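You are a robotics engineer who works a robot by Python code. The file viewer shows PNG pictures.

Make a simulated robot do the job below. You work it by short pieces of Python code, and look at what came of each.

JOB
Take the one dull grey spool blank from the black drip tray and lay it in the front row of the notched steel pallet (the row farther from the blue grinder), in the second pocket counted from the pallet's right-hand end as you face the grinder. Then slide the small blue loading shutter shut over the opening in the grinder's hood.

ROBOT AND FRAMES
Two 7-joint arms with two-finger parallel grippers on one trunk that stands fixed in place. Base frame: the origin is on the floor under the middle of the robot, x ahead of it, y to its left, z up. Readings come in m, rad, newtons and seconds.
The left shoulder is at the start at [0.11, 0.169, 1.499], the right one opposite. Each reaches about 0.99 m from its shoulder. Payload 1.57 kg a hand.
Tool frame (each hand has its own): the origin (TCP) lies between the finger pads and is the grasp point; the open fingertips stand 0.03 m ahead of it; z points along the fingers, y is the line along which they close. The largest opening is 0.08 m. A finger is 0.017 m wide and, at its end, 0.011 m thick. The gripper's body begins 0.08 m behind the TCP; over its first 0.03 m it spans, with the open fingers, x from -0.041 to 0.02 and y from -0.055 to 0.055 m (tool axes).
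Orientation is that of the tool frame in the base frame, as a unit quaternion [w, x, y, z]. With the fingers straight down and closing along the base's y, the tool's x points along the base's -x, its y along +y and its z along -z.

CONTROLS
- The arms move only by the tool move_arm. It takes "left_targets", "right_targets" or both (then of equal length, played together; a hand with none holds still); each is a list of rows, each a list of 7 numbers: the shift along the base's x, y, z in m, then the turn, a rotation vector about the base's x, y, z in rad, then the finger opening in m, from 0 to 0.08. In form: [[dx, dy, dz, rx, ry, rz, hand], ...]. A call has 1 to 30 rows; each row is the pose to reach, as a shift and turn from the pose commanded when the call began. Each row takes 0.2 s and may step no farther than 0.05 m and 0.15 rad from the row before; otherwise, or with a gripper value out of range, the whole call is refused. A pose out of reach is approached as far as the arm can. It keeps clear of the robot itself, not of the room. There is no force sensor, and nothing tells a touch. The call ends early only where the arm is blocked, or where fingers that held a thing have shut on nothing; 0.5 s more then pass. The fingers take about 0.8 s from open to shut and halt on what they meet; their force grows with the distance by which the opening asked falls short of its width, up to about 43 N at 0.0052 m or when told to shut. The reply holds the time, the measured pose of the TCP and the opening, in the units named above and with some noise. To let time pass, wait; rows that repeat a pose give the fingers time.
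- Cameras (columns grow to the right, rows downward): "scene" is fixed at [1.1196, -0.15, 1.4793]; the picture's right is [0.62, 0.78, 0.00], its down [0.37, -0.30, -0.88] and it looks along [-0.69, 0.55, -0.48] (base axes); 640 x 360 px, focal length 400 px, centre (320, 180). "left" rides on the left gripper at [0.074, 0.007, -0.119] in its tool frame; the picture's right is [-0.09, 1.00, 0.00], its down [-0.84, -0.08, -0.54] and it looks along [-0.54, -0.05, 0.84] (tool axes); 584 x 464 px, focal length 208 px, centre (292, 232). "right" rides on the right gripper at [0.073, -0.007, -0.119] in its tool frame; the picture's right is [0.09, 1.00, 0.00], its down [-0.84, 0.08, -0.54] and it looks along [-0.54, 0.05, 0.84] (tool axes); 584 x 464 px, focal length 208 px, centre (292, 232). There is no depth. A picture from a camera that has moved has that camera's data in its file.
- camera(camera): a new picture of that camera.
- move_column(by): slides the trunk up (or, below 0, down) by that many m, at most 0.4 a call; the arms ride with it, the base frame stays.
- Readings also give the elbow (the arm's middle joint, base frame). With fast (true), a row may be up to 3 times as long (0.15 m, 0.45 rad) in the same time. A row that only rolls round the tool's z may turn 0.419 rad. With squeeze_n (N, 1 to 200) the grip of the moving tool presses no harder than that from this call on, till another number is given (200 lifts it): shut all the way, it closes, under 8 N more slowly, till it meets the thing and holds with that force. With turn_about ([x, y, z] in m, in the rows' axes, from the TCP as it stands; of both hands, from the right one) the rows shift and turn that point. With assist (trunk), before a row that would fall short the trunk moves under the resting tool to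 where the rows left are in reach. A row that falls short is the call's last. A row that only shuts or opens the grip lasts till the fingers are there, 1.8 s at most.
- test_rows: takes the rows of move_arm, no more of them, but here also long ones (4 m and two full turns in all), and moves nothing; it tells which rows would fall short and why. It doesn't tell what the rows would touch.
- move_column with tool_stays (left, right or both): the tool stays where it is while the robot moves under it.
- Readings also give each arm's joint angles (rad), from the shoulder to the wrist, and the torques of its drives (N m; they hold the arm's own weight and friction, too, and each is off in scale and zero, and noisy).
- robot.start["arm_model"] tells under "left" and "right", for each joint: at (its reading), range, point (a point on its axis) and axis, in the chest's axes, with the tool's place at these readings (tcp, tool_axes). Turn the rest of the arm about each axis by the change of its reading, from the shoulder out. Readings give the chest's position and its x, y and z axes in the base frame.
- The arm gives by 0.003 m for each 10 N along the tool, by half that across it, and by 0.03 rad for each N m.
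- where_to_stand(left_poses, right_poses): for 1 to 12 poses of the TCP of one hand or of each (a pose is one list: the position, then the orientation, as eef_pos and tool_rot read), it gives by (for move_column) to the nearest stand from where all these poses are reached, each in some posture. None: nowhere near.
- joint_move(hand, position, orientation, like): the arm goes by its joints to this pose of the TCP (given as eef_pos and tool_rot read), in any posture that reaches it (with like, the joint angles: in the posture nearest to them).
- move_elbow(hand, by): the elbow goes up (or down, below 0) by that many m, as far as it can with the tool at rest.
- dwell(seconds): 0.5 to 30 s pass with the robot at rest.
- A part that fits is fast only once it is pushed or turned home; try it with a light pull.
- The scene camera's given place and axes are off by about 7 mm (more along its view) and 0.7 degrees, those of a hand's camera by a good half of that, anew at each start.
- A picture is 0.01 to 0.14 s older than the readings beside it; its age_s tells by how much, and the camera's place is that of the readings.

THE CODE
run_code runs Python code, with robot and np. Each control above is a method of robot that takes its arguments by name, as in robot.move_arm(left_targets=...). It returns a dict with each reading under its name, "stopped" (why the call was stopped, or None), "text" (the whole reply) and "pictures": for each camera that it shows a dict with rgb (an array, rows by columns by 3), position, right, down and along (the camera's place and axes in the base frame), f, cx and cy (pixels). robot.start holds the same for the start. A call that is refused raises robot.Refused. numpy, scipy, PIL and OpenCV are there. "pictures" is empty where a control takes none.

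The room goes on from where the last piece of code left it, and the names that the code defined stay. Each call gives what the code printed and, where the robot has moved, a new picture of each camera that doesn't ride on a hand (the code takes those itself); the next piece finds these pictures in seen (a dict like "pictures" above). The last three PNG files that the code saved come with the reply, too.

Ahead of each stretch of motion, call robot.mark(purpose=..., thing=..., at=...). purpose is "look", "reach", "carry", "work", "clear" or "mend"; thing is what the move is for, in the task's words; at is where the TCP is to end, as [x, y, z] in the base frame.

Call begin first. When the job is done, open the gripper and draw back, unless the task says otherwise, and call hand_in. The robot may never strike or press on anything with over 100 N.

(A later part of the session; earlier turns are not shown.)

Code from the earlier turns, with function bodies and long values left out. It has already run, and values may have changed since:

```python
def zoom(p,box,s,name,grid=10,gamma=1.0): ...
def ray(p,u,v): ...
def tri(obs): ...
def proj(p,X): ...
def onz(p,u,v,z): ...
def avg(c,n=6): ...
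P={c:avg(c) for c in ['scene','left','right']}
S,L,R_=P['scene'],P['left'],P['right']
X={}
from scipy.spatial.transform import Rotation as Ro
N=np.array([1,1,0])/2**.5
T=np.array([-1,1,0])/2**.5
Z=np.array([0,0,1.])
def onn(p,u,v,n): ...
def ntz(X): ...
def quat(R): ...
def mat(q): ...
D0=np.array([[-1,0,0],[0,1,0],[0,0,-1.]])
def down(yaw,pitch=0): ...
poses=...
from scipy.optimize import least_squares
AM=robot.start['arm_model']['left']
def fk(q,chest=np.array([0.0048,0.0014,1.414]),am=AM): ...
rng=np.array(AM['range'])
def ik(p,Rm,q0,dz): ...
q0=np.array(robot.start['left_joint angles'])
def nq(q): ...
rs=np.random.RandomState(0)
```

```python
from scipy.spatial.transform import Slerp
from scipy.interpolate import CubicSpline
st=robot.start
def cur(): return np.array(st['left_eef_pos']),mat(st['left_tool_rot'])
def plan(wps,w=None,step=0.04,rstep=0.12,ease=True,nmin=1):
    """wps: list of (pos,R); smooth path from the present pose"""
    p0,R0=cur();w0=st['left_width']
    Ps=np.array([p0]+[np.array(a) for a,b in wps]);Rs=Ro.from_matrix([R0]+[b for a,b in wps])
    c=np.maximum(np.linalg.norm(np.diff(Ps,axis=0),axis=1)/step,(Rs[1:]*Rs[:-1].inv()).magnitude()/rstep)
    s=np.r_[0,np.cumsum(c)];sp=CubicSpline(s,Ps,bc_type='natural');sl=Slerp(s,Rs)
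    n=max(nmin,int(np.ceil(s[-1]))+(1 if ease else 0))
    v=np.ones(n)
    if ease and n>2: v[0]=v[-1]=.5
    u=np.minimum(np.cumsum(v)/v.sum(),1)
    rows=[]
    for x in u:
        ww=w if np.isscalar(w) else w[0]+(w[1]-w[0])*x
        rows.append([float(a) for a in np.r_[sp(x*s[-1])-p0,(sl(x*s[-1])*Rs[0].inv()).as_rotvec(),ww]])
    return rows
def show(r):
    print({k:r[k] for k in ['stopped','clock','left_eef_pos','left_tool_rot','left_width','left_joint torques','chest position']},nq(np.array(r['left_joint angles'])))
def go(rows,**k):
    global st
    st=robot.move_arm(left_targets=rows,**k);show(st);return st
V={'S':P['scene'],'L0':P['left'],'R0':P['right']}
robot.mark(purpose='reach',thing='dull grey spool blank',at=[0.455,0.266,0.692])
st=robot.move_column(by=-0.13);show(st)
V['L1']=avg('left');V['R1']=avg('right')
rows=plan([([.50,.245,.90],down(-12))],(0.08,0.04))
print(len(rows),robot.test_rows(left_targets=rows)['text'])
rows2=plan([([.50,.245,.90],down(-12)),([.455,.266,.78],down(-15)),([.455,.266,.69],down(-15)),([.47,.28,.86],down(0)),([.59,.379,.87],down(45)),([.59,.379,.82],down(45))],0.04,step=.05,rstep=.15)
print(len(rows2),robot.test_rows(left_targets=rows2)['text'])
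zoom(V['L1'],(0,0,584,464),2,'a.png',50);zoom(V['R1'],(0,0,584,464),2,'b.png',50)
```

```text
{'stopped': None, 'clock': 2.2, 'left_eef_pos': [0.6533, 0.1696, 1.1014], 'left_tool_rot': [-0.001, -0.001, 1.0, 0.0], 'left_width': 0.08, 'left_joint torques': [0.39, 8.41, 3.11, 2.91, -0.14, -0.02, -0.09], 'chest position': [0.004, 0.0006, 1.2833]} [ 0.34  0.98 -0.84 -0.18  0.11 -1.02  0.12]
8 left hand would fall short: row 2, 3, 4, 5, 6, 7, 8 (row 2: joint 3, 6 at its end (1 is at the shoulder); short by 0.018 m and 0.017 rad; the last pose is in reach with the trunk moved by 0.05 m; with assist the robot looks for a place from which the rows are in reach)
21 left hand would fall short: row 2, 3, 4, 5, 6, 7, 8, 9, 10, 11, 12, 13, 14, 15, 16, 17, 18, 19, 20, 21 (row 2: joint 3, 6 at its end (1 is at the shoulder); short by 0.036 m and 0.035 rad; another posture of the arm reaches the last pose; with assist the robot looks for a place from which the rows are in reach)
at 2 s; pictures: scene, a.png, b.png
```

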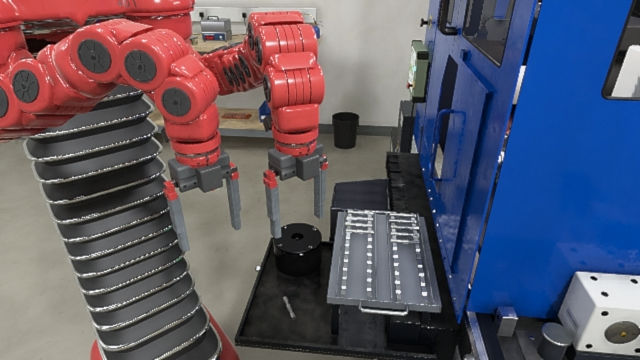

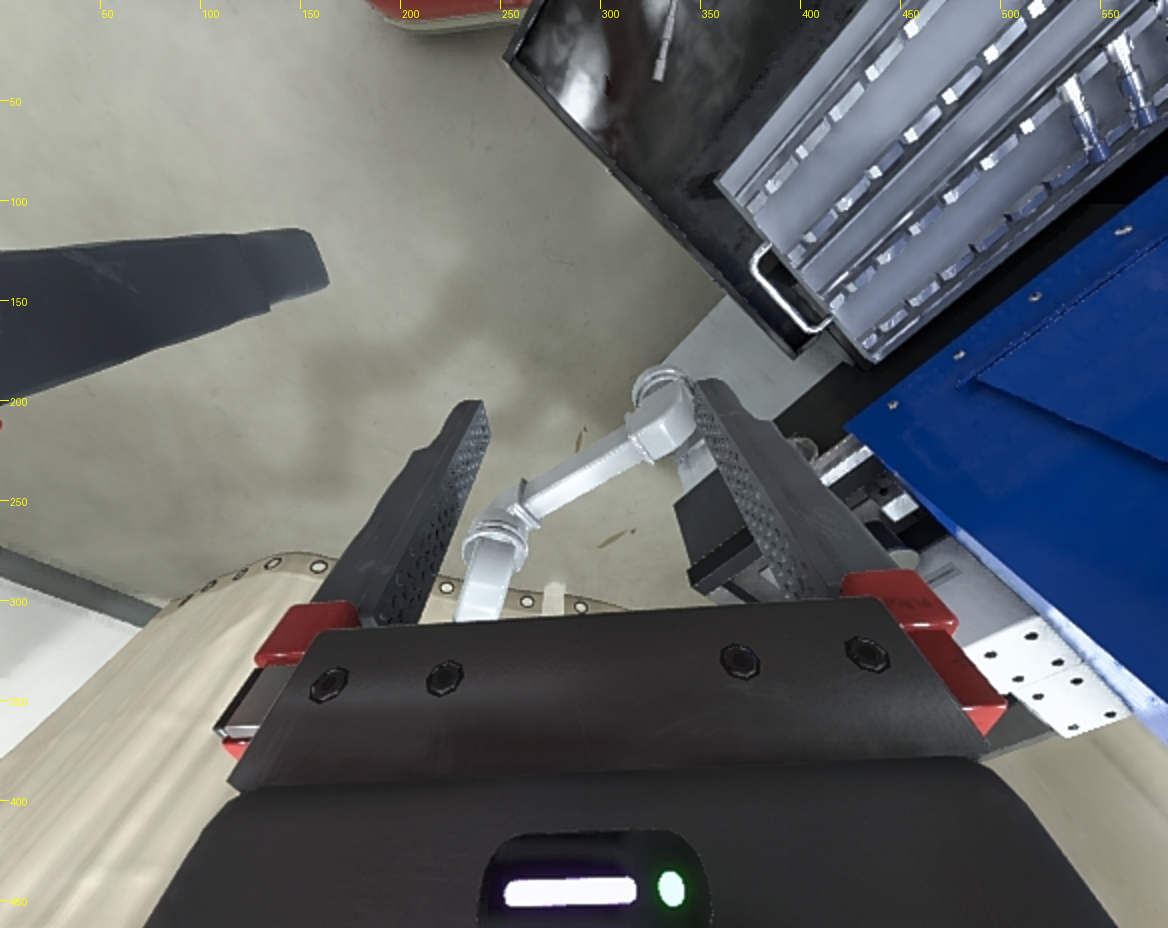

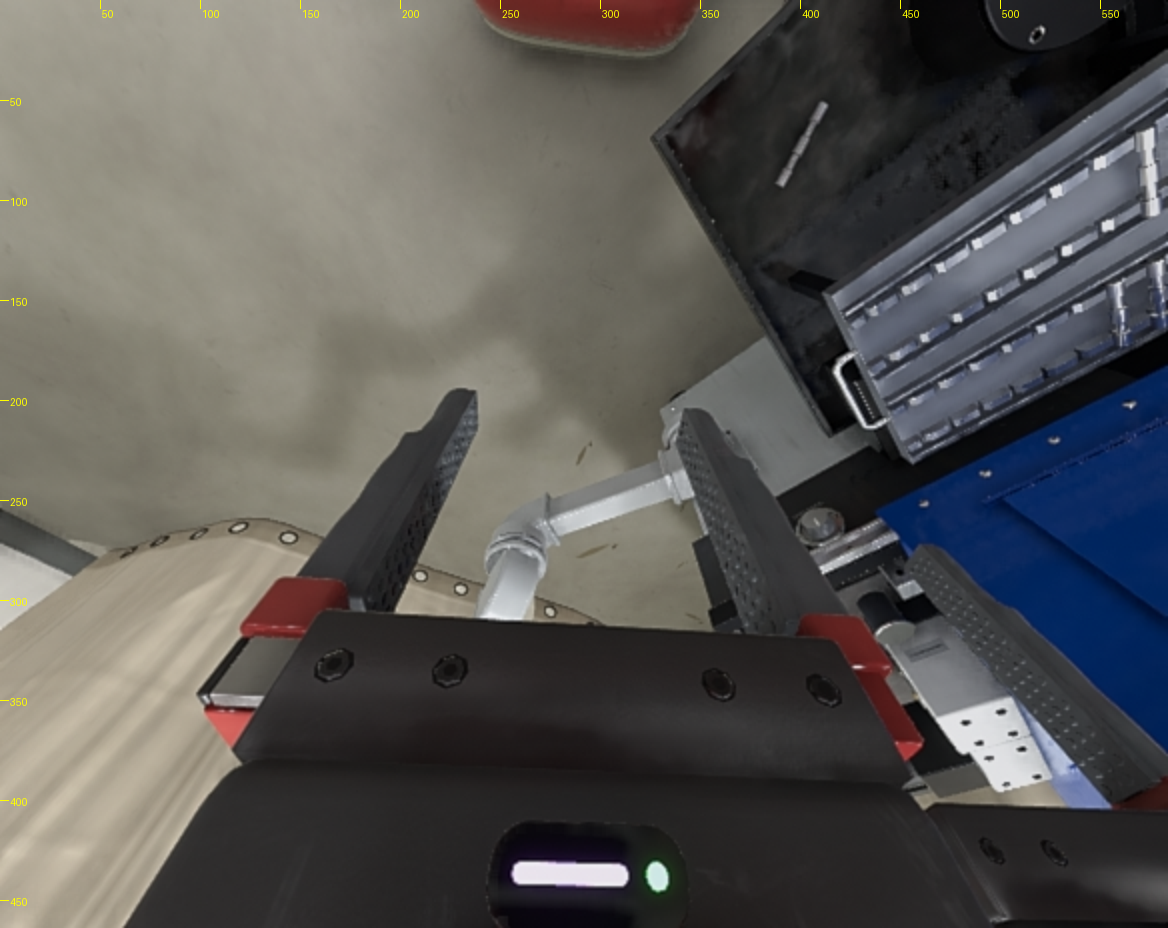

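```python
for wp in ([([.62,.21,1.0],down(-5)),([.54,.25,.89],down(-12))],
           [([.62,.21,1.0],down(-5)),([.54,.25,.89],down(-12)),([.465,.264,.78],down(-15)),([.455,.266,.69],down(-15))],
           [([.63,.21,1.0],down(-5)),([.56,.25,.89],down(-12)),([.475,.26,.78],down(-15)),([.455,.266,.69],down(-15))],
           [([.62,.21,1.0],down(-5)),([.54,.25,.89],down(-12)),([.465,.264,.78],down(-15)),([.455,.266,.69],down(-15)),([.465,.27,.78],down(-15)),([.51,.30,.86],down(15)),([.59,.379,.86],down(45)),([.59,.379,.82],down(45))]):
    rows2=plan(wp,0.04,step=.045,rstep=.14)
    print(len(rows2),robot.test_rows(left_targets=rows2)['text'])
```

```text
7 left hand would fall short: row 3, 4, 5, 6, 7 (row 3: joint 3, 6 at its end (1 is at the shoulder); short by 0.041 m and 0.035 rad; the last pose is in reach with the trunk moved by 0.05 m; with assist the robot looks for a place from which the rows are in reach)
12 left hand would fall short: row 3, 4, 5, 6, 7, 8, 9, 10, 11, 12 (row 3: joint 3, 6 at its end (1 is at the shoulder); short by 0.043 m and 0.035 rad; another posture of the arm reaches the last pose; with assist the robot looks for a place from which the rows are in reach)
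12 left hand would fall short: row 3, 4, 5, 6, 7, 8, 9, 10, 11, 12 (row 3: joint 3, 6 at its end (1 is at the shoulder); short by 0.03 m and 0.035 rad; another posture of the arm reaches the last pose; with assist the robot looks for a place from which the rows are in reach)
23 left hand would fall short: row 3, 4, 5, 6, 7, 8, 9, 10, 11, 12, 13, 14, 15, 16, 17, 18, 19, 20, 21, 22, 23 (row 3: joint 3, 6 at its end (1 is at the shoulder); short by 0.043 m and 0.035 rad; another posture of the arm reaches the last pose; with assist the robot looks for a place from which the rows are in reach)
at 2 s; pictures: scene
```

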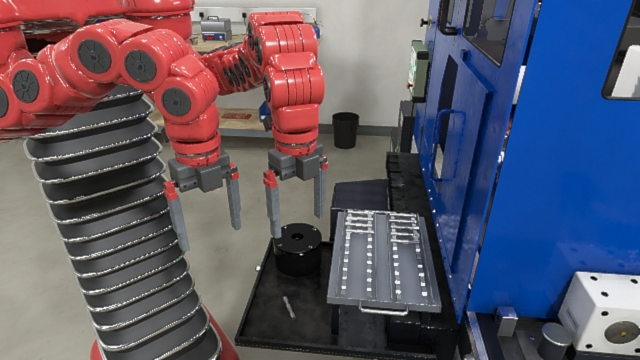

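```python
q0=np.array(st['left_joint angles'])
print(fk(q0,np.array(st['chest position']))[0])
for z in (1.05,1.0,.95,.9,.85,.8,.75,.7):
    out=[]
    for x in (.45,.5,.55,.6,.65,.7):
        q,e,pp=ik(np.array([x,.22,z]),down(-10),q0,-.13);out.append(round(e,1))
    print(z,out,nq(q))
for wp in ([([.653,.17,.88],down(0))],[([.68,.19,1.0],down(0)),([.62,.22,.88],down(0))],[([.70,.19,1.0],down(0)),([.64,.2,.88],down(0)),([.5,.24,.78],down(-15))]):
    rows2=plan(wp,0.04,step=.03,rstep=.14)
    print(len(rows2),robot.test_rows(left_targets=rows2)['text'])
```

```text
[0.6498 0.1702 1.107 ]
1.05 [np.float64(13.2), np.float64(9.4), np.float64(5.5), np.float64(1.6), np.float64(0.0), np.float64(0.0)] [ 0.06  0.91 -0.02 -0.38  0.   -0.86 -0.1 ]
1.0 [np.float64(7.9), np.float64(7.3), np.float64(4.0), np.float64(0.4), np.float64(0.0), np.float64(0.0)] [ 0.07  0.85 -0.04 -0.4   0.   -0.81 -0.1 ]
0.95 [np.float64(4.2), np.float64(1.6), np.float64(0.0), np.float64(0.0), np.float64(0.0), np.float64(0.0)] [ 0.09  0.78 -0.11 -0.38  0.   -0.77 -0.09]
0.9 [np.float64(1.2), np.float64(0.0), np.float64(0.0), np.float64(0.0), np.float64(0.0), np.float64(0.0)] [ 0.1   0.69 -0.13 -0.32 -0.01 -0.76 -0.08]
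0.85 [np.float64(0.0), np.float64(0.0), np.float64(0.0), np.float64(0.0), np.float64(0.0), np.float64(0.0)] [ 0.1   0.57 -0.12 -0.16 -0.02 -0.8  -0.09]
0.8 [np.float64(0.7), np.float64(0.0), np.float64(0.0), np.float64(0.0), np.float64(0.0), np.float64(1.2)] [ 0.09  0.46 -0.12 -0.05 -0.02 -0.81 -0.09]
0.75 [np.float64(0.7), np.float64(0.0), np.float64(0.0), np.float64(0.0), np.float64(0.0), np.float64(3.0)] [ 0.1   0.41 -0.12 -0.05 -0.03 -0.76 -0.1 ]
0.7 [np.float64(0.0), np.float64(0.0), np.float64(0.0), np.float64(0.0), np.float64(1.5), np.float64(5.1)] [ 0.1   0.35 -0.11 -0.05 -0.03 -0.7  -0.1 ]
9 every row is in reach
10 left hand would fall short: row 10 (row 10: joint 2, 3 at its end (1 is at the shoulder); short by 0.015 m and 0.0 rad; another posture of the arm reaches the last pose; with assist the robot looks for a place from which the rows are in reach)
16 left hand would fall short: row 11, 12, 13, 14, 15, 16 (row 11: joint 2, 3 at its end (1 is at the shoulder); short by 0.019 m and 0.035 rad; another posture of the arm reaches the last pose; with assist the robot looks for a place from which the rows are in reach)
at 2 s; pictures: scene
```

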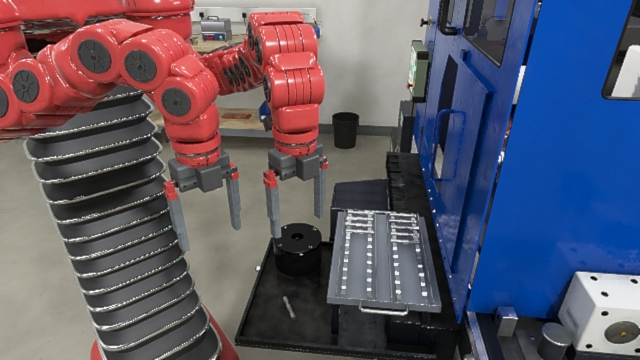

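```python
def ik2(p,Rm,q0,dz):
    ch=np.array([0.0085,0.0014,1.408+dz])
    def f(q):
        a,b,_=fk(q,ch);return np.r_[(a-p)*100,Ro.from_matrix(b@Rm.T).as_rotvec()*30,0.5*((q-rng.mean(1))/(rng[:,1]-rng[:,0])*2)**4]
    s=least_squares(f,np.clip(q0,rng[:,0]+1e-3,rng[:,1]-1e-3),bounds=(rng[:,0],rng[:,1]))
    return s.x,np.linalg.norm(s.fun[:6]),fk(s.x,ch)[2]
def unq(n): return np.array(n)*(rng[:,1]-rng[:,0])/2+rng.mean(1)
for pit in (0,):
  for seed in ([.32,.75,-.78,-.9,0,-.2,0],[-.1,.75,.78,-.9,0,-.2,0]):
    q=unq(seed);print(seed)
    for p,y in [([.52,.25,.87],-12),([.5,.25,.86],-12),([.47,.26,.8],-15),([.455,.266,.76],-15),([.455,.266,.72],-15),([.455,.266,.69],-15),([.47,.27,.78],-15),([.51,.3,.86],15),([.59,.379,.86],45),([.59,.379,.82],45)]:
        q,e,pp=ik2(np.array(p),down(y,pit),q,-.13);print(p,nq(q),round(e,2),pp[3])
qT,e,pp=ik2(np.array([.52,.25,.87]),down(-12),unq([.32,.75,-.78,-.9,0,-.2,0]),-.13)
for s in np.linspace(0,1,6):
    a,b,c=fk(q0+(qT-q0)*s,np.array([0.0085,0.0014,1.278]));print(a,b[:,2])
```

```text
[0.32, 0.75, -0.78, -0.9, 0, -0.2, 0]
[0.52, 0.25, 0.87] [ 0.33  0.84 -0.76 -0.89  0.05 -0.32 -0.06] 0.02 [0.4917 0.2511 1.2741]
[0.5, 0.25, 0.86] [ 0.33  0.82 -0.8  -0.93  0.05 -0.28 -0.05] 0.03 [0.4899 0.2509 1.2659]
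[0.47, 0.26, 0.8] [ 0.34  0.65 -0.86 -0.96 -0.16 -0.2   0.13] 0.07 [0.4878 0.2482 1.2052]
[0.455, 0.266, 0.76] [ 0.42  0.49 -1.   -0.97 -0.34 -0.26  0.28] 0.29 [0.4587 0.2696 1.1661]
[0.455, 0.266, 0.72] [ 0.45  0.35 -0.96 -0.91 -0.42 -0.33  0.29] 0.09 [0.4427 0.2945 1.1236]
[0.455, 0.266, 0.69] [ 0.45  0.28 -0.89 -0.86 -0.45 -0.35  0.27] 0.05 [0.4365 0.3007 1.0921]
[0.47, 0.27, 0.78] [ 0.37  0.59 -0.88 -0.94 -0.22 -0.22  0.17] 0.09 [0.4804 0.262  1.1859]
[0.51, 0.3, 0.86] [ 0.37  0.81 -0.76 -0.88  0.03 -0.32  0.07] 0.02 [0.4813 0.2989 1.264 ]
[0.59, 0.379, 0.86] [ 0.38  0.73 -0.58 -0.57 -0.02 -0.56  0.2 ] 0.0 [0.4773 0.3579 1.2282]
[0.59, 0.379, 0.82] [ 0.36  0.65 -0.51 -0.53 -0.05 -0.55  0.2 ] 0.0 [0.4815 0.358  1.1913]
[-0.1, 0.75, 0.78, -0.9, 0, -0.2, 0]
[0.52, 0.25, 0.87] [-0.12  0.82  0.75 -0.8  -0.03 -0.4  -0.26] 0.01 [0.4716 0.219  1.2674]
[0.5, 0.25, 0.86] [-0.12  0.81  0.78 -0.84 -0.03 -0.35 -0.27] 0.02 [0.4676 0.2271 1.2621]
[0.47, 0.26, 0.8] [-0.09  0.66  0.79 -0.87  0.1  -0.27 -0.42] 0.02 [0.4651 0.252  1.206 ]
[0.455, 0.266, 0.76] [-0.1   0.54  0.82 -0.86  0.22 -0.27 -0.52] 0.03 [0.4536 0.2586 1.1661]
[0.455, 0.266, 0.72] [-0.11  0.44  0.78 -0.8   0.28 -0.3  -0.54] 0.02 [0.4512 0.2462 1.1252]
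[0.455, 0.266, 0.69] [-0.1   0.37  0.72 -0.74  0.31 -0.32 -0.53] 0.01 [0.4485 0.2404 1.0944]
[0.47, 0.27, 0.78] [-0.08  0.61  0.77 -0.84  0.14 -0.28 -0.45] 0.02 [0.4646 0.2593 1.1859]
[0.51, 0.3, 0.86] [-0.07  0.8   0.74 -0.79 -0.02 -0.4  -0.15] 0.01 [0.4665 0.262  1.2573]
[0.59, 0.379, 0.86] [ 0.01  0.69  0.52 -0.47  0.03 -0.63  0.03] 0.0 [0.4881 0.2921 1.2117]
[0.59, 0.379, 0.82] [ 0.05  0.63  0.43 -0.46  0.04 -0.6   0.04] 0.0 [0.4927 0.3006 1.1799]
[0.6543 0.171  1.1017] [ 0.0039  0.0017 -1.    ]
[0.6568 0.1837 1.043 ] [ 0.0056 -0.039  -0.9992]
[0.6431 0.2002 0.9861] [ 0.0096 -0.0513 -0.9987]
[0.6139 0.2183 0.9356] [ 0.0108 -0.0427 -0.999 ]
[0.5715 0.2355 0.8957] [ 0.0074 -0.0224 -0.9997]
[0.5202 0.25   0.8699] [-0.0004 -0.0001 -1.    ]
at 2 s; pictures: none, as the robot has not moved
```

```python
robot.mark(purpose='reach',thing='dull grey spool blank',at=[0.455,0.266,0.692])
st=robot.joint_move(hand='left',position=[.52,.25,.87],orientation=[float(a) for a in quat(down(-12))],like=[float(a) for a in qT]);show(st)
V['L2']=avg('left');V['R2']=avg('right');V['S2']=avg('scene');ST={'2':st}
zoom(V['L2'],(0,0,584,464),2,'a.png',50);zoom(V['R2'],(0,0,584,464),2,'b.png',50)
```

```text
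{'stopped': None, 'clock': 10.4, 'left_eef_pos': [0.5211, 0.2496, 0.8683], 'left_tool_rot': [0.0, 0.107, 0.994, 0.003], 'left_width': 0.08, 'left_joint torques': [-0.15, 8.71, -4.19, 0.7, 0.02, 0.01, -0.03], 'chest position': [0.0046, 0.0003, 1.2833]} [ 0.22  0.06 -1.02  0.57  0.62  1.    0.72]
at 10 s; pictures: scene, a.png, b.png
```

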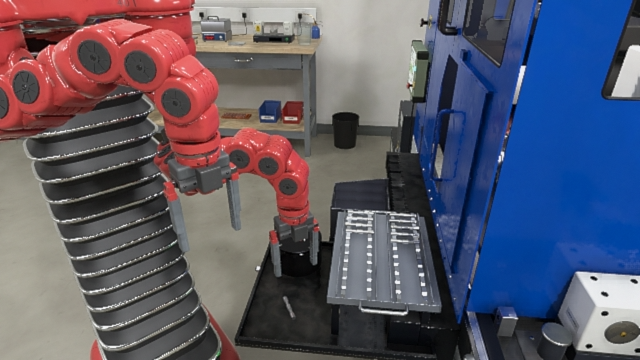

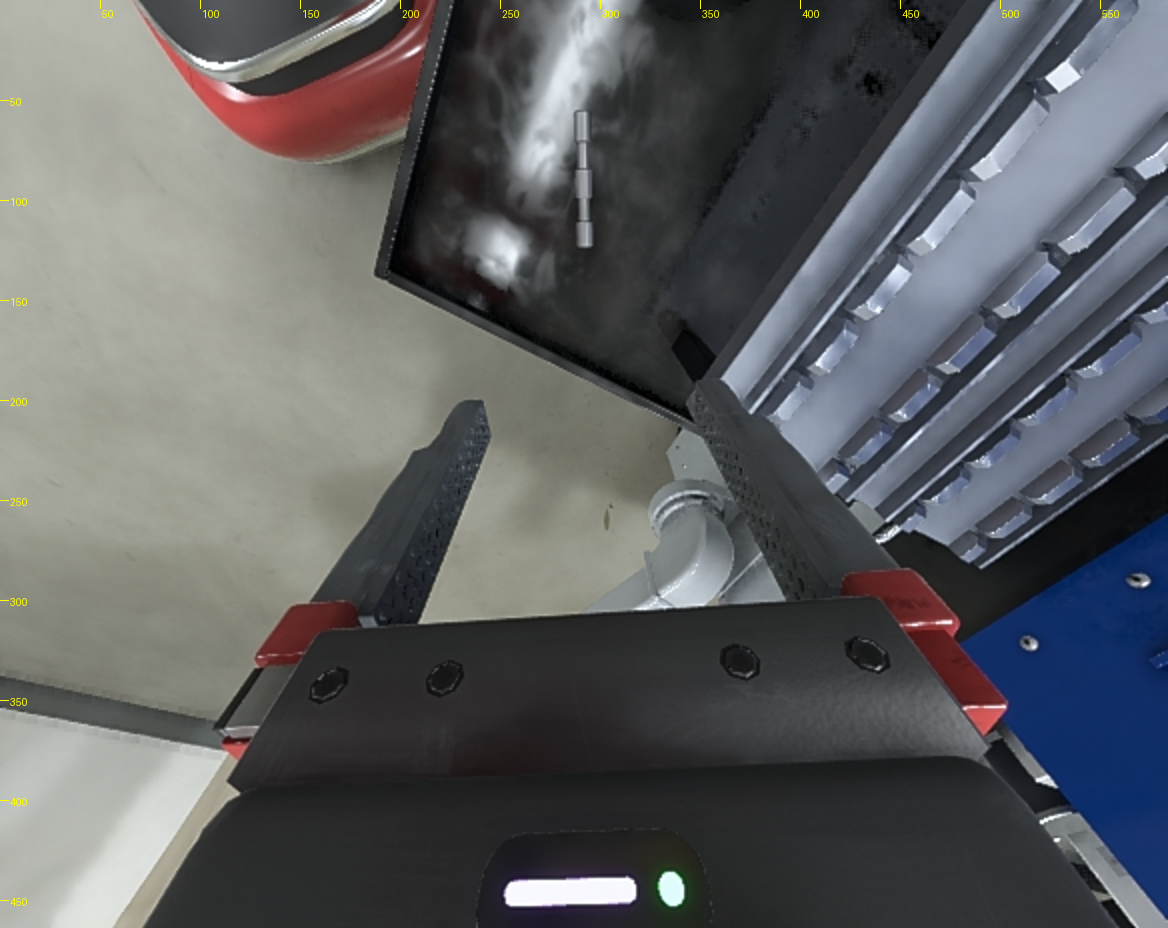

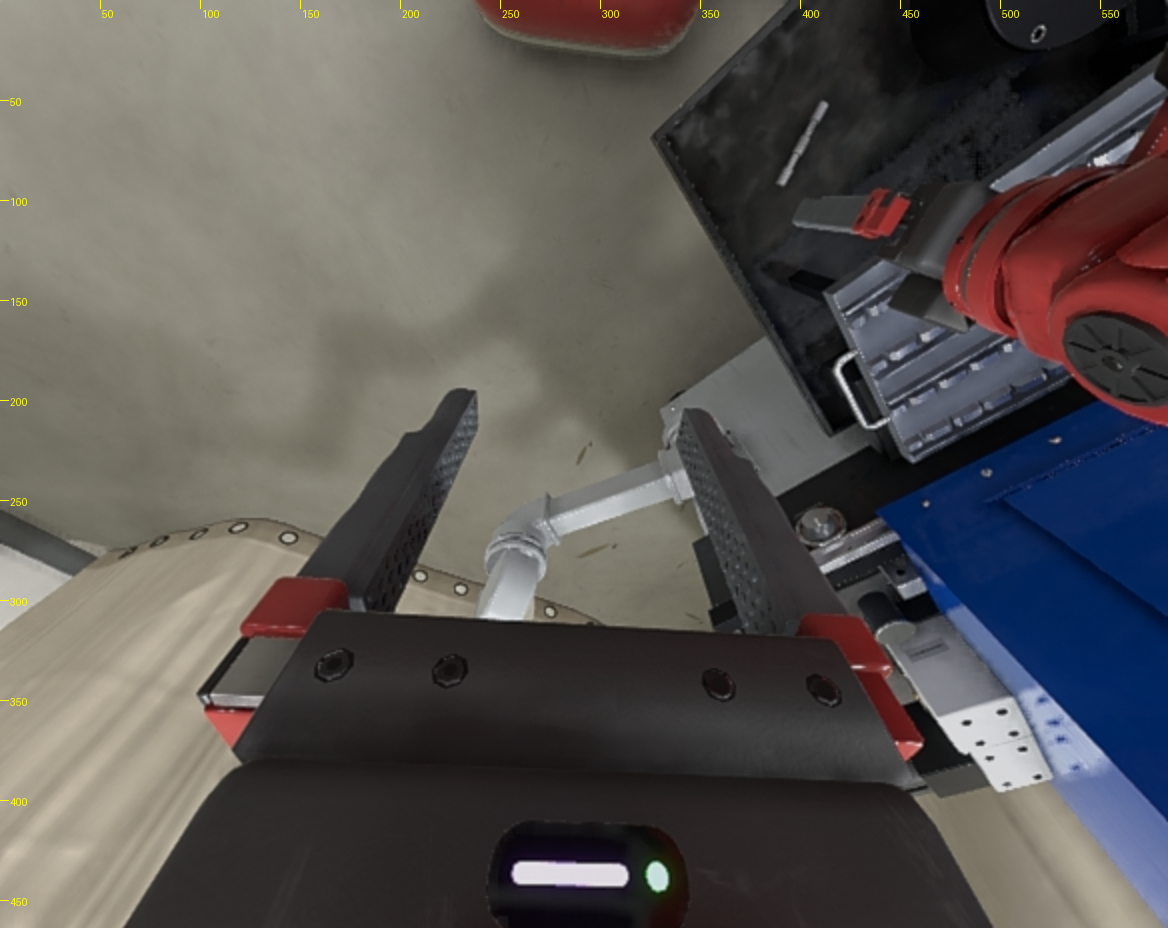

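```python
print(st['text'])
q1=np.array(st['left_joint angles'])
a,b,c=fk(q1,np.array([0.0085,0.0014,1.278]));print(a,b,c,sep='\n')
for wp in ([([.47,.262,.77],down(-15)),([.455,.266,.69],down(-15))],
           [([.47,.262,.77],down(-15)),([.455,.266,.69],down(-15)),([.465,.27,.78],down(-15)),([.51,.30,.86],down(15)),([.59,.379,.86],down(45)),([.59,.379,.82],down(45))],
           [([.59,.379,.86],down(45)),([.59,.379,.82],down(45))]):
    rows2=plan(wp,0.04,step=.04,rstep=.13)
    print(len(rows2),robot.test_rows(left_targets=rows2)['text'])
zoom(V['S2'],(120,60,460,340),4,'a.png',20)
```

```text
clock: 10.4
left_eef_pos: [0.5211, 0.2496, 0.8683]
left_tool_rot: [0.0, 0.107, 0.994, 0.003]
left_width: 0.08
left_joint angles: [0.552, 0.145, -0.641, 0.443, 1.763, 0.682, 2.159]
left_joint torques: [-0.15, 8.71, -4.19, 0.7, 0.02, 0.01, -0.03]
left_elbow: [0.3787, 0.1145, 1.0895]
right_eef_pos: [0.5925, 0.0367, 1.1025]
right_tool_rot: [-0.001, 0.0, 1.0, 0.0]
right_width: 0.0801
right_joint angles: [0.56, 0.641, -0.595, 0.099, 0.375, -0.691, 0.794]
right_joint torques: [-0.77, 8.4, 3.79, 3.49, -0.02, -0.01, -0.06]
right_elbow: [0.4556, -0.1002, 1.3192]
trunk travel left (down, up): [-0.683, 0.207]
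chest position: [0.0046, 0.0003, 1.2833]
chest axes: [[1.0, 0.0, -0.003], [0.0, 1.0, -0.0003], [0.003, 0.0003, 1.0]]
[0.4816 0.1337 1.0186]
[[-0.9775  0.2109  0.0089]
 [ 0.2109  0.9775  0.0057]
 [-0.0075  0.0074 -1.    ]]
[[0.1135 0.17   1.364 ]
 [0.1896 0.2166 1.2152]
 [0.2436 0.2158 1.118 ]
 [0.4052 0.0596 1.0729]
 [0.4417 0.0952 1.0998]
 [0.4797 0.1325 1.2335]
 [0.4802 0.1328 1.1736]]
6 every row is in reach
18 left hand would fall short: row 14, 15, 16, 17, 18 (row 14: joint 3, 6 at its end (1 is at the shoulder); short by 0.012 m and 0.035 rad; another posture of the arm reaches the last pose; with assist the robot looks for a place from which the rows are in reach)
10 left hand would fall short: row 1, 2, 3, 4, 5, 6, 7, 8, 9, 10 (row 1: joint 3, 6 at its end (1 is at the shoulder); short by 0.009 m and 0.035 rad; another posture of the arm reaches the last pose; with assist the robot looks for a place from which the rows are in reach)
at 10 s; pictures: scene, a.png
```

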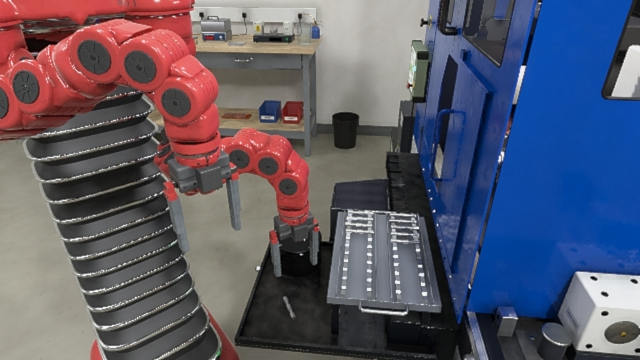

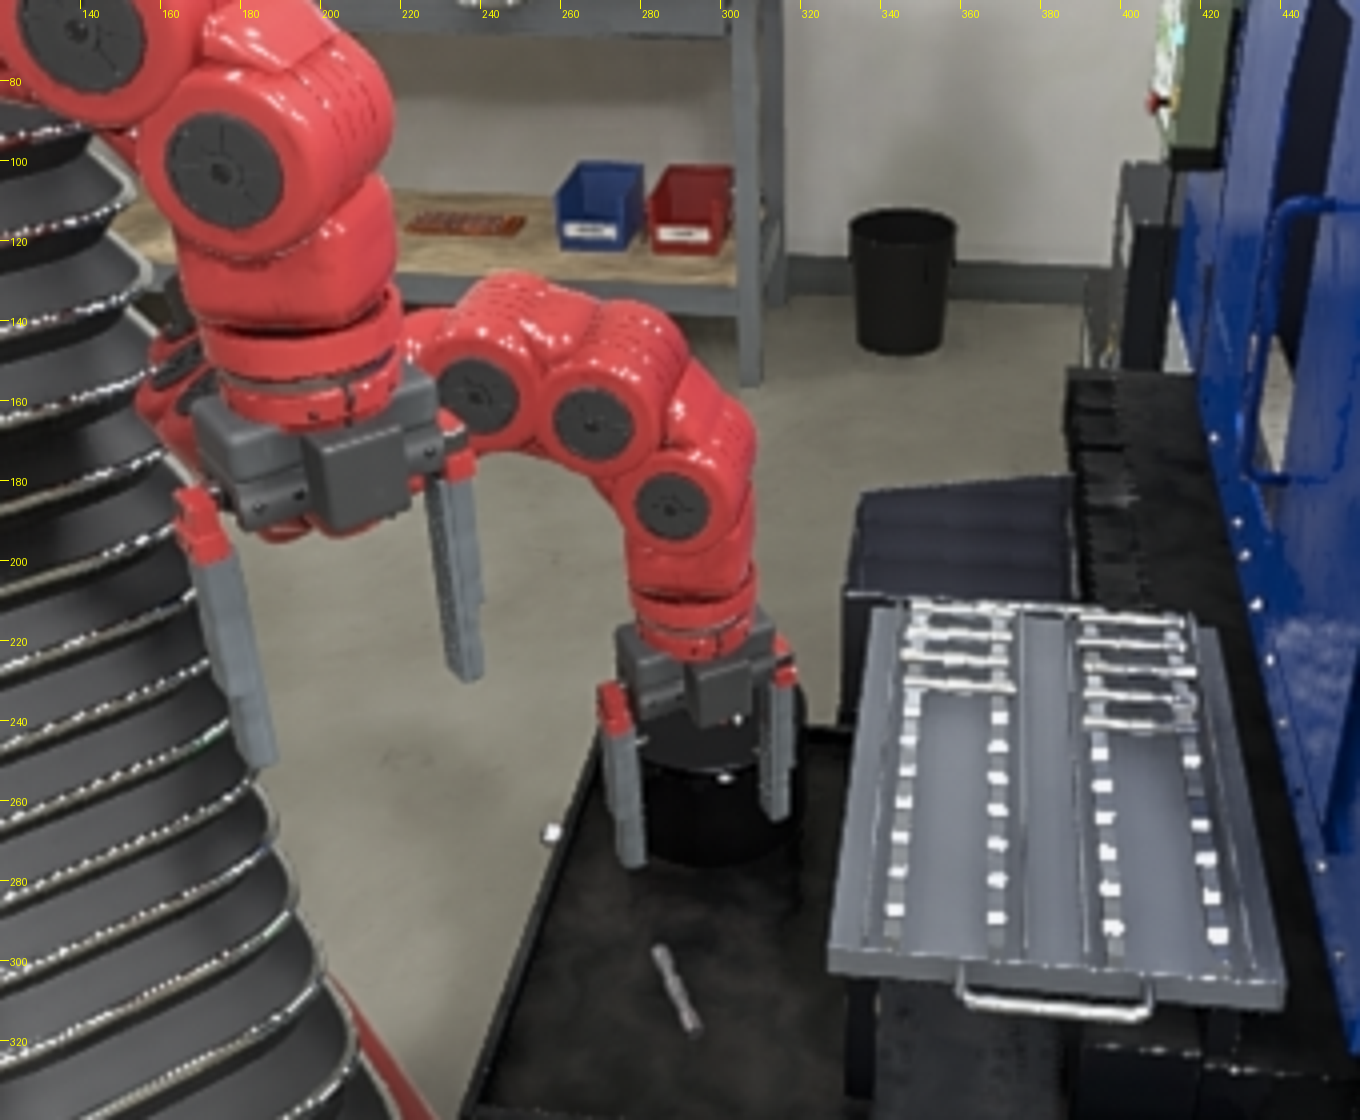

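```python
mult=[1,3,2,4,1,3,1]
# axes at zero configuration
def zero_axes(am):
    Rr=np.eye(3);ax=[]
    for i in range(7):
        a=np.array(am['axis'][i]);ax.append(Rr@a/np.linalg.norm(a))
        Rr=Rr@Ro.from_rotvec(-a*am['at'][i]).as_matrix()
    return np.array(ax),Rr@np.array(am['tool_axes']).T
AX,RT0=zero_axes(AM);print(AX,RT0)
def rodr(a,t):
    K=np.array([[0,-a[2],a[1]],[a[2],0,-a[0]],[-a[1],a[0],0]]);return np.eye(3)+np.sin(t)*K+(1-np.cos(t))*K@K
def fkk(q,chest,Lp):
    pre=[0,Lp[0],Lp[1],Lp[2],Lp[3],Lp[4],Lp[5]];sp=[0,Lp[7],Lp[8],Lp[9],0,Lp[10],0]
    p=np.array(AM['point'][0])+chest;Rr=np.eye(3);d=-AX[0];cen=[];kn=[]
    for i in range(7):
        p=p+Rr@d*pre[i];ks=[];Ri=rodr(AX[i],q[i])
        for k in range(mult[i]):
            if k: p=p+Rr@d*sp[i]
            ks.append(p);Rr=Rr@Ri
        cen.append(np.mean(ks,0));kn+=ks
    return p+Rr@d*Lp[6],Rr@RT0,np.array(cen),np.array(kn)
def res(Lp):
    a,b,c,_=fkk(np.array(AM['at']),np.zeros(3),Lp)
    r=[(c-np.array(AM['point'])).ravel(),a-AM['tcp']]
    a,b,c,_=fkk(q1,np.array([0.0085,0.0005,1.279]),Lp)
    r+=[.3*(a-st['left_eef_pos'])]
    return np.concatenate(r)
s=least_squares(res,np.ones(11)*.07);LP=s.x;print(LP,np.abs(s.fun).max(),s.fun[-3:]/.3,fkk(q1,np.array(st['chest position']),LP)[2][3])
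```

```text
[[-0.0033 -0.0005  1.    ]
 [-0.     -1.     -0.0005]
 [ 1.     -0.      0.0032]
 [-0.     -1.     -0.0005]
 [-0.0034 -0.0006  1.    ]
 [-0.0001 -1.     -0.0005]
 [-0.0035 -0.0005  1.    ]] [[-1.      0.0001  0.0035]
 [ 0.0001  1.      0.0005]
 [-0.0035  0.0005 -1.    ]]
[ 0.0758  0.0491  0.0862 -0.0447  0.0623  0.0461  0.1537  0.0649  0.0543
  0.0841  0.0531] 0.03186385019570179 [ 0.0257 -0.0915 -0.0149] [0.3521 0.0829 1.0724]
at 10 s; pictures: none, as the robot has not moved
```

```python
last=np.cumsum(mult)-1
def res(Lp):
    a,b,c,kn=fkk(np.array(AM['at']),np.zeros(3),Lp)
    r=[(kn[last]-np.array(AM['point'])).ravel(),a-AM['tcp']]
    a,b,c,kn=fkk(q1,np.array([0.0085,0.0005,1.279]),Lp)
    r+=[.3*(kn[last[3]]-st['left_elbow']),.3*(a-st['left_eef_pos'])]
    return np.concatenate(r)
s=least_squares(res,np.ones(11)*.07);LP=s.x;print(LP,np.abs(s.fun).max(),s.fun[-6:]/.3)
```

```text
[0.0846 0.0574 0.0593 0.058  0.0545 0.0599 0.155  0.0577 0.0574 0.0569
 0.0576] 0.0013543202683903854 [ 0.0045 -0.0006 -0.0037  0.0024 -0.0003 -0.0003]
at 10 s; pictures: none, as the robot has not moved
```

```python
def CH(dz): return np.array([0.007,0.0005,1.41+dz])
def ik3(p,Rm,q0,dz,wr=.5):
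    def f(q):
        a,b,_,_=fkk(q,CH(dz),LP);return np.r_[(a-p)*100,Ro.from_matrix(b@Rm.T).as_rotvec()*30,wr*((q-rng.mean(1))/(rng[:,1]-rng[:,0])*2)**4,0.05*(q-q0)*mult]
    s=least_squares(f,np.clip(q0,rng[:,0]+1e-3,rng[:,1]-1e-3),bounds=(rng[:,0]-.012,rng[:,1]+.012))
    return s.x,np.linalg.norm(s.fun[:6]),fkk(s.x,CH(dz),LP)[3]
for dz in (-.13,-.08,-.03):
    q=q1;print(dz)
    for p,y in [([.52,.25,.87],-12),([.47,.26,.78],-15),([.455,.266,.69],-15),([.47,.27,.78],-15),([.51,.3,.86],15),([.55,.34,.86],30),([.59,.379,.86],45),([.59,.379,.82],45)]:
        q,e,pp=ik3(np.array(p),down(y),q,dz);print(p,nq(q),round(e,2),pp[9])
for dz in (-.13,):
  for p,y in [([.455,.266,.69],-15),([.51,.3,.86],15),([.59,.379,.82],45)]:
    sols=[];print(p)
    for k in range(14):
        q,e,pp=ik3(np.array(p),down(y),rng[:,0]+rs.rand(7)*(rng[:,1]-rng[:,0]),dz)
        if e<.3 and not any(np.abs(nq(q)-nq(s)).max()<.2 for s in sols):
            sols.append(q);print('   ',nq(q),round(e,2),pp[9])
```

```text
-0.13
[0.52, 0.25, 0.87] [ 0.22  0.07 -0.99  0.58  0.62  1.02  0.72] 0.06 [0.383  0.1154 1.0844]
[0.47, 0.26, 0.78] [ 0.2  -0.09 -0.85  0.66  0.69  0.95  0.68] 0.02 [0.3413 0.1133 1.0171]
[0.455, 0.266, 0.69] [ 0.29 -0.19 -0.77  0.51  0.76  0.82  0.7 ] 0.01 [0.3186 0.1281 0.9686]
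[0.47, 0.27, 0.78] [ 0.22 -0.09 -0.85  0.65  0.69  0.95  0.67] 0.02 [0.3442 0.1209 1.0171]
[0.51, 0.3, 0.86] [ 0.27  0.06 -0.95  0.57  0.64  1.02  0.84] 0.04 [0.3874 0.1523 1.0746]
[0.55, 0.34, 0.86] [ 0.35  0.15 -0.89  0.39  0.73  1.02  0.98] 0.04 [0.4061 0.2131 1.0747]
[0.59, 0.379, 0.86] [ 0.37  0.14 -0.86  0.43  0.75  1.    1.  ] 5.55 [0.4005 0.2341 1.0717]
[0.59, 0.379, 0.82] [ 0.4   0.09 -0.88  0.39  0.76  0.93  1.  ] 6.03 [0.3902 0.2344 1.053 ]
-0.08
[0.52, 0.25, 0.87] [ 0.22  0.02 -0.86  0.56  0.69  0.99  0.74] 0.02 [0.374  0.123  1.0936]
[0.47, 0.26, 0.78] [ 0.25 -0.14 -0.8   0.57  0.74  0.88  0.7 ] 0.01 [0.3311 0.1221 1.0389]
[0.455, 0.266, 0.69] [ 0.36 -0.21 -0.74  0.37  0.77  0.72  0.71] 0.0 [0.3164 0.1406 0.9987]
[0.47, 0.27, 0.78] [ 0.26 -0.14 -0.8   0.56  0.74  0.88  0.69] 0.01 [0.3339 0.1294 1.0391]
[0.51, 0.3, 0.86] [ 0.28  0.01 -0.86  0.54  0.7   0.98  0.86] 0.02 [0.3769 0.1586 1.0879]
[0.55, 0.34, 0.86] [ 0.36  0.11 -0.82  0.34  0.77  0.96  1.  ] 0.03 [0.3978 0.2182 1.0932]
[0.59, 0.379, 0.86] [ 0.41  0.07 -0.89  0.37  0.76  0.92  1.  ] 6.16 [0.3877 0.2347 1.0984]
[0.59, 0.379, 0.82] [ 0.44  0.02 -0.89  0.31  0.76  0.85  1.  ] 6.73 [0.3778 0.2368 1.0801]
-0.03
[0.52, 0.25, 0.87] [ 0.25 -0.03 -0.82  0.49  0.73  0.92  0.76] 0.01 [0.3644 0.1314 1.1143]
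[0.47, 0.26, 0.78] [ 0.3  -0.17 -0.76  0.45  0.76  0.79  0.72] 0.01 [0.3251 0.1328 1.0655]
[0.455, 0.266, 0.69] [ 0.46 -0.21 -0.73  0.16  0.75  0.61  0.74] 0.0 [0.3185 0.1609 1.0325]
[0.47, 0.27, 0.78] [ 0.32 -0.17 -0.76  0.44  0.76  0.79  0.71] 0.01 [0.3277 0.14   1.0659]
[0.51, 0.3, 0.86] [ 0.31 -0.04 -0.82  0.46  0.74  0.91  0.88] 0.01 [0.3669 0.1663 1.1098]
[0.55, 0.34, 0.86] [ 0.38  0.07 -0.77  0.28  0.79  0.89  1.  ] 0.58 [0.3867 0.2233 1.1158]
[0.59, 0.379, 0.86] [ 0.45  0.01 -0.89  0.3   0.76  0.83  1.  ] 6.89 [0.3754 0.2375 1.1255]
[0.59, 0.379, 0.82] [ 0.48 -0.03 -0.88  0.23  0.77  0.76  1.  ] 7.57 [0.3657 0.241  1.1073]
[0.455, 0.266, 0.69]
    [-0.05 -0.18  0.73  0.53  0.32 -0.83 -0.01] 0.01 [0.2651 0.3084 0.9629]
    [ 0.27 -0.18 -0.73  0.53 -0.32 -0.83 -0.34] 0.01 [0.3156 0.1302 0.9632]
    [ 0.29 -0.19 -0.77  0.51  0.76  0.82  0.7 ] 0.01 [0.3187 0.1281 0.9688]
    [ 0.   -0.16  0.56  0.58 -0.84  0.89  1.  ] 0.03 [0.261  0.2926 0.9445]
[0.51, 0.3, 0.86]
    [-0.01  0.06  0.95  0.57  0.45 -1.02  0.17] 0.05 [0.3237 0.3459 1.0747]
    [ 0.27  0.06 -0.95  0.57  0.64  1.02  0.84] 0.05 [0.3874 0.1523 1.0746]
    [-0.01  0.06  0.95  0.57 -0.64  1.02 -0.88] 0.04 [0.3237 0.3459 1.0746]
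[0.59, 0.379, 0.82]
    [ 0.47  0.3  -0.86  0.    0.87  0.88 -0.92] 0.03 [0.4105 0.3017 1.0771]
    [-0.09  0.28  0.77  0.09  0.23 -0.91  0.14] 0.02 [0.4075 0.309  1.0673]
    [-0.08  0.28  0.75  0.11 -0.87  0.92 -0.9 ] 0.02 [0.4065 0.3106 1.0654]
    [ 0.42  0.28 -0.77  0.09 -0.23 -0.92  0.11] 0.02 [0.4152 0.2914 1.0669]
    [-0.16  0.81  0.89 -0.62 -0.02 -0.55  0.03] 0.05 [0.4667 0.2747 1.1785]
at 10 s; pictures: none, as the robot has not moved
```

```python
FL=np.diag([-1,-1,1.])
def fwd(yaw,pit): return down(yaw,pit)@FL
for dz in (-.08,-.03):
    q=q1;print(dz)
    for p,Rm in [([.455,.266,.79],down(-15)),([.51,.3,.86],down(-60)),([.55,.34,.87],down(-100)),([.59,.379,.87],down(-135)),([.59,.379,.82],down(-135)),([.57,.38,.92],fwd(45,10)),(N*.70-T*.08+Z*1.0,fwd(45,40)),(N*.76+T*.0+Z*1.1,fwd(45,70)),(N*.84+T*.0+Z*1.1,fwd(45,70)),(N*.84+T*.2+Z*1.1,fwd(45,70)),(N*.76+T*.0+Z*1.1,fwd(45,85)),(N*.84+T*.0+Z*1.1,fwd(45,85)),(N*.84+T*.2+Z*1.1,fwd(45,85))]:
        q,e,pp=ik3(np.array(p),Rm,q,dz);print(np.round(p,3),nq(q),round(e,2),pp[9],pp[6:,2].min().round(3))
zoom(V['L2'],(262,45,322,135),12,'a.png',10)
zoom(V['L2'],(345,90,525,290),7,'b.png',10)
zoom(V['R1'],(380,40,540,240),7,'c.png',10)
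```

```text
-0.08
[0.455 0.266 0.79 ] [ 0.23 -0.15 -0.82  0.63  0.72  0.89  0.68] 0.01 [0.3261 0.1186 1.0434] 0.945
[0.51 0.3  0.86] [ 0.28  0.01 -0.85  0.54  0.7   0.98  0.43] 0.02 [0.3769 0.1587 1.0875] 1.015
[0.55 0.34 0.87] [ 0.36  0.11 -0.83  0.35  0.76  0.97  0.24] 0.02 [0.3996 0.217  1.0991] 1.025
[0.59  0.379 0.87 ] [ 0.44  0.29 -0.79  0.07  0.87  0.91  0.11] 0.01 [0.4139 0.2934 1.1194] 1.025
[0.59  0.379 0.82 ] [ 0.45  0.3  -0.74 -0.05  0.9   0.81  0.14] 0.01 [0.41   0.3073 1.1007] 0.975
[0.57 0.38 0.92] [ 0.33  0.15 -0.82  0.44  0.74  0.96  0.  ] 0.02 [0.4045 0.2166 1.1166] 1.072
[0.552 0.438 1.   ] [ 0.21  0.03 -0.75  0.82  0.73  0.79 -0.11] 0.01 [0.3671 0.1648 1.1029] 1.072
[0.537 0.537 1.1  ] [ 0.28 -0.04 -0.72  0.9   0.89  0.6  -0.2 ] 0.02 [0.3415 0.2066 1.0845] 1.059
[0.594 0.594 1.1  ] [ 0.39  0.06 -0.73  0.63  0.9   0.52 -0.15] 0.01 [0.3638 0.2689 1.0924] 1.071
[0.453 0.735 1.1  ] [ 0.66  0.07 -0.92  0.5   1.    0.6  -0.28] 0.05 [0.2864 0.3872 1.1141] 1.094
[0.537 0.537 1.1  ] [ 0.29 -0.15 -0.57  0.84  1.    0.4  -0.18] 0.56 [0.3039 0.2005 1.0286] 1.017
[0.594 0.594 1.1  ] [ 0.41 -0.03 -0.72  0.58  1.    0.32 -0.21] 0.23 [0.3443 0.2519 1.0547] 1.046
[0.453 0.735 1.1  ] [ 0.66 -0.01 -1.02  0.49  1.    0.47 -0.33] 4.65 [0.3025 0.3562 1.1118] 1.097
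-0.03
[0.455 0.266 0.79 ] [ 0.29 -0.19 -0.77  0.51  0.76  0.82  0.7 ] 0.01 [0.3186 0.1281 1.0687] 0.945
[0.51 0.3  0.86] [ 0.31 -0.03 -0.81  0.46  0.74  0.91  0.45] 0.01 [0.3667 0.1666 1.1088] 1.015
[0.55 0.34 0.87] [ 0.38  0.09 -0.79  0.27  0.79  0.9   0.26] 0.01 [0.3911 0.2255 1.1229] 1.025
[0.59  0.379 0.87 ] [ 0.45  0.3  -0.74 -0.05  0.9   0.81  0.14] 0.01 [0.41   0.3071 1.1505] 1.025
[0.59  0.379 0.82 ] [ 0.41  0.36 -0.6  -0.18  0.95  0.7   0.16] 0.03 [0.414  0.3219 1.1354] 0.975
[0.57 0.38 0.92] [ 0.35  0.1  -0.78  0.38  0.77  0.89  0.02] 0.01 [0.3945 0.2204 1.1378] 1.073
[0.552 0.438 1.   ] [ 0.23 -0.05 -0.72  0.77  0.77  0.72 -0.09] 0.01 [0.3492 0.1655 1.1197] 1.103
[0.537 0.537 1.1  ] [ 0.31 -0.12 -0.72  0.83  0.93  0.52 -0.2 ] 0.02 [0.3237 0.2004 1.1047] 1.091
[0.594 0.594 1.1  ] [ 0.41  0.   -0.72  0.57  0.92  0.44 -0.16] 0.02 [0.3514 0.2631 1.1158] 1.105
[0.453 0.735 1.1  ] [ 0.73 -0.02 -1.01  0.39  1.    0.51 -0.34] 0.09 [0.2809 0.3775 1.1504] 1.143
[0.537 0.537 1.1  ] [ 0.22 -0.2   0.32  0.76  1.    0.38  0.21] 0.28 [0.2016 0.2967 1.0322] 1.029
[0.594 0.594 1.1  ] [ 0.23 -0.03  0.16  0.56  1.    0.3   0.14] 0.61 [0.2723 0.3175 1.0423] 1.04
[0.453 0.735 1.1  ] [ 0.62  0.   -0.51  0.45  0.17 -0.4   0.7 ] 0.0 [0.2465 0.3749 1.0688] 1.068
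at 10 s; pictures: a.png, b.png, c.png
```

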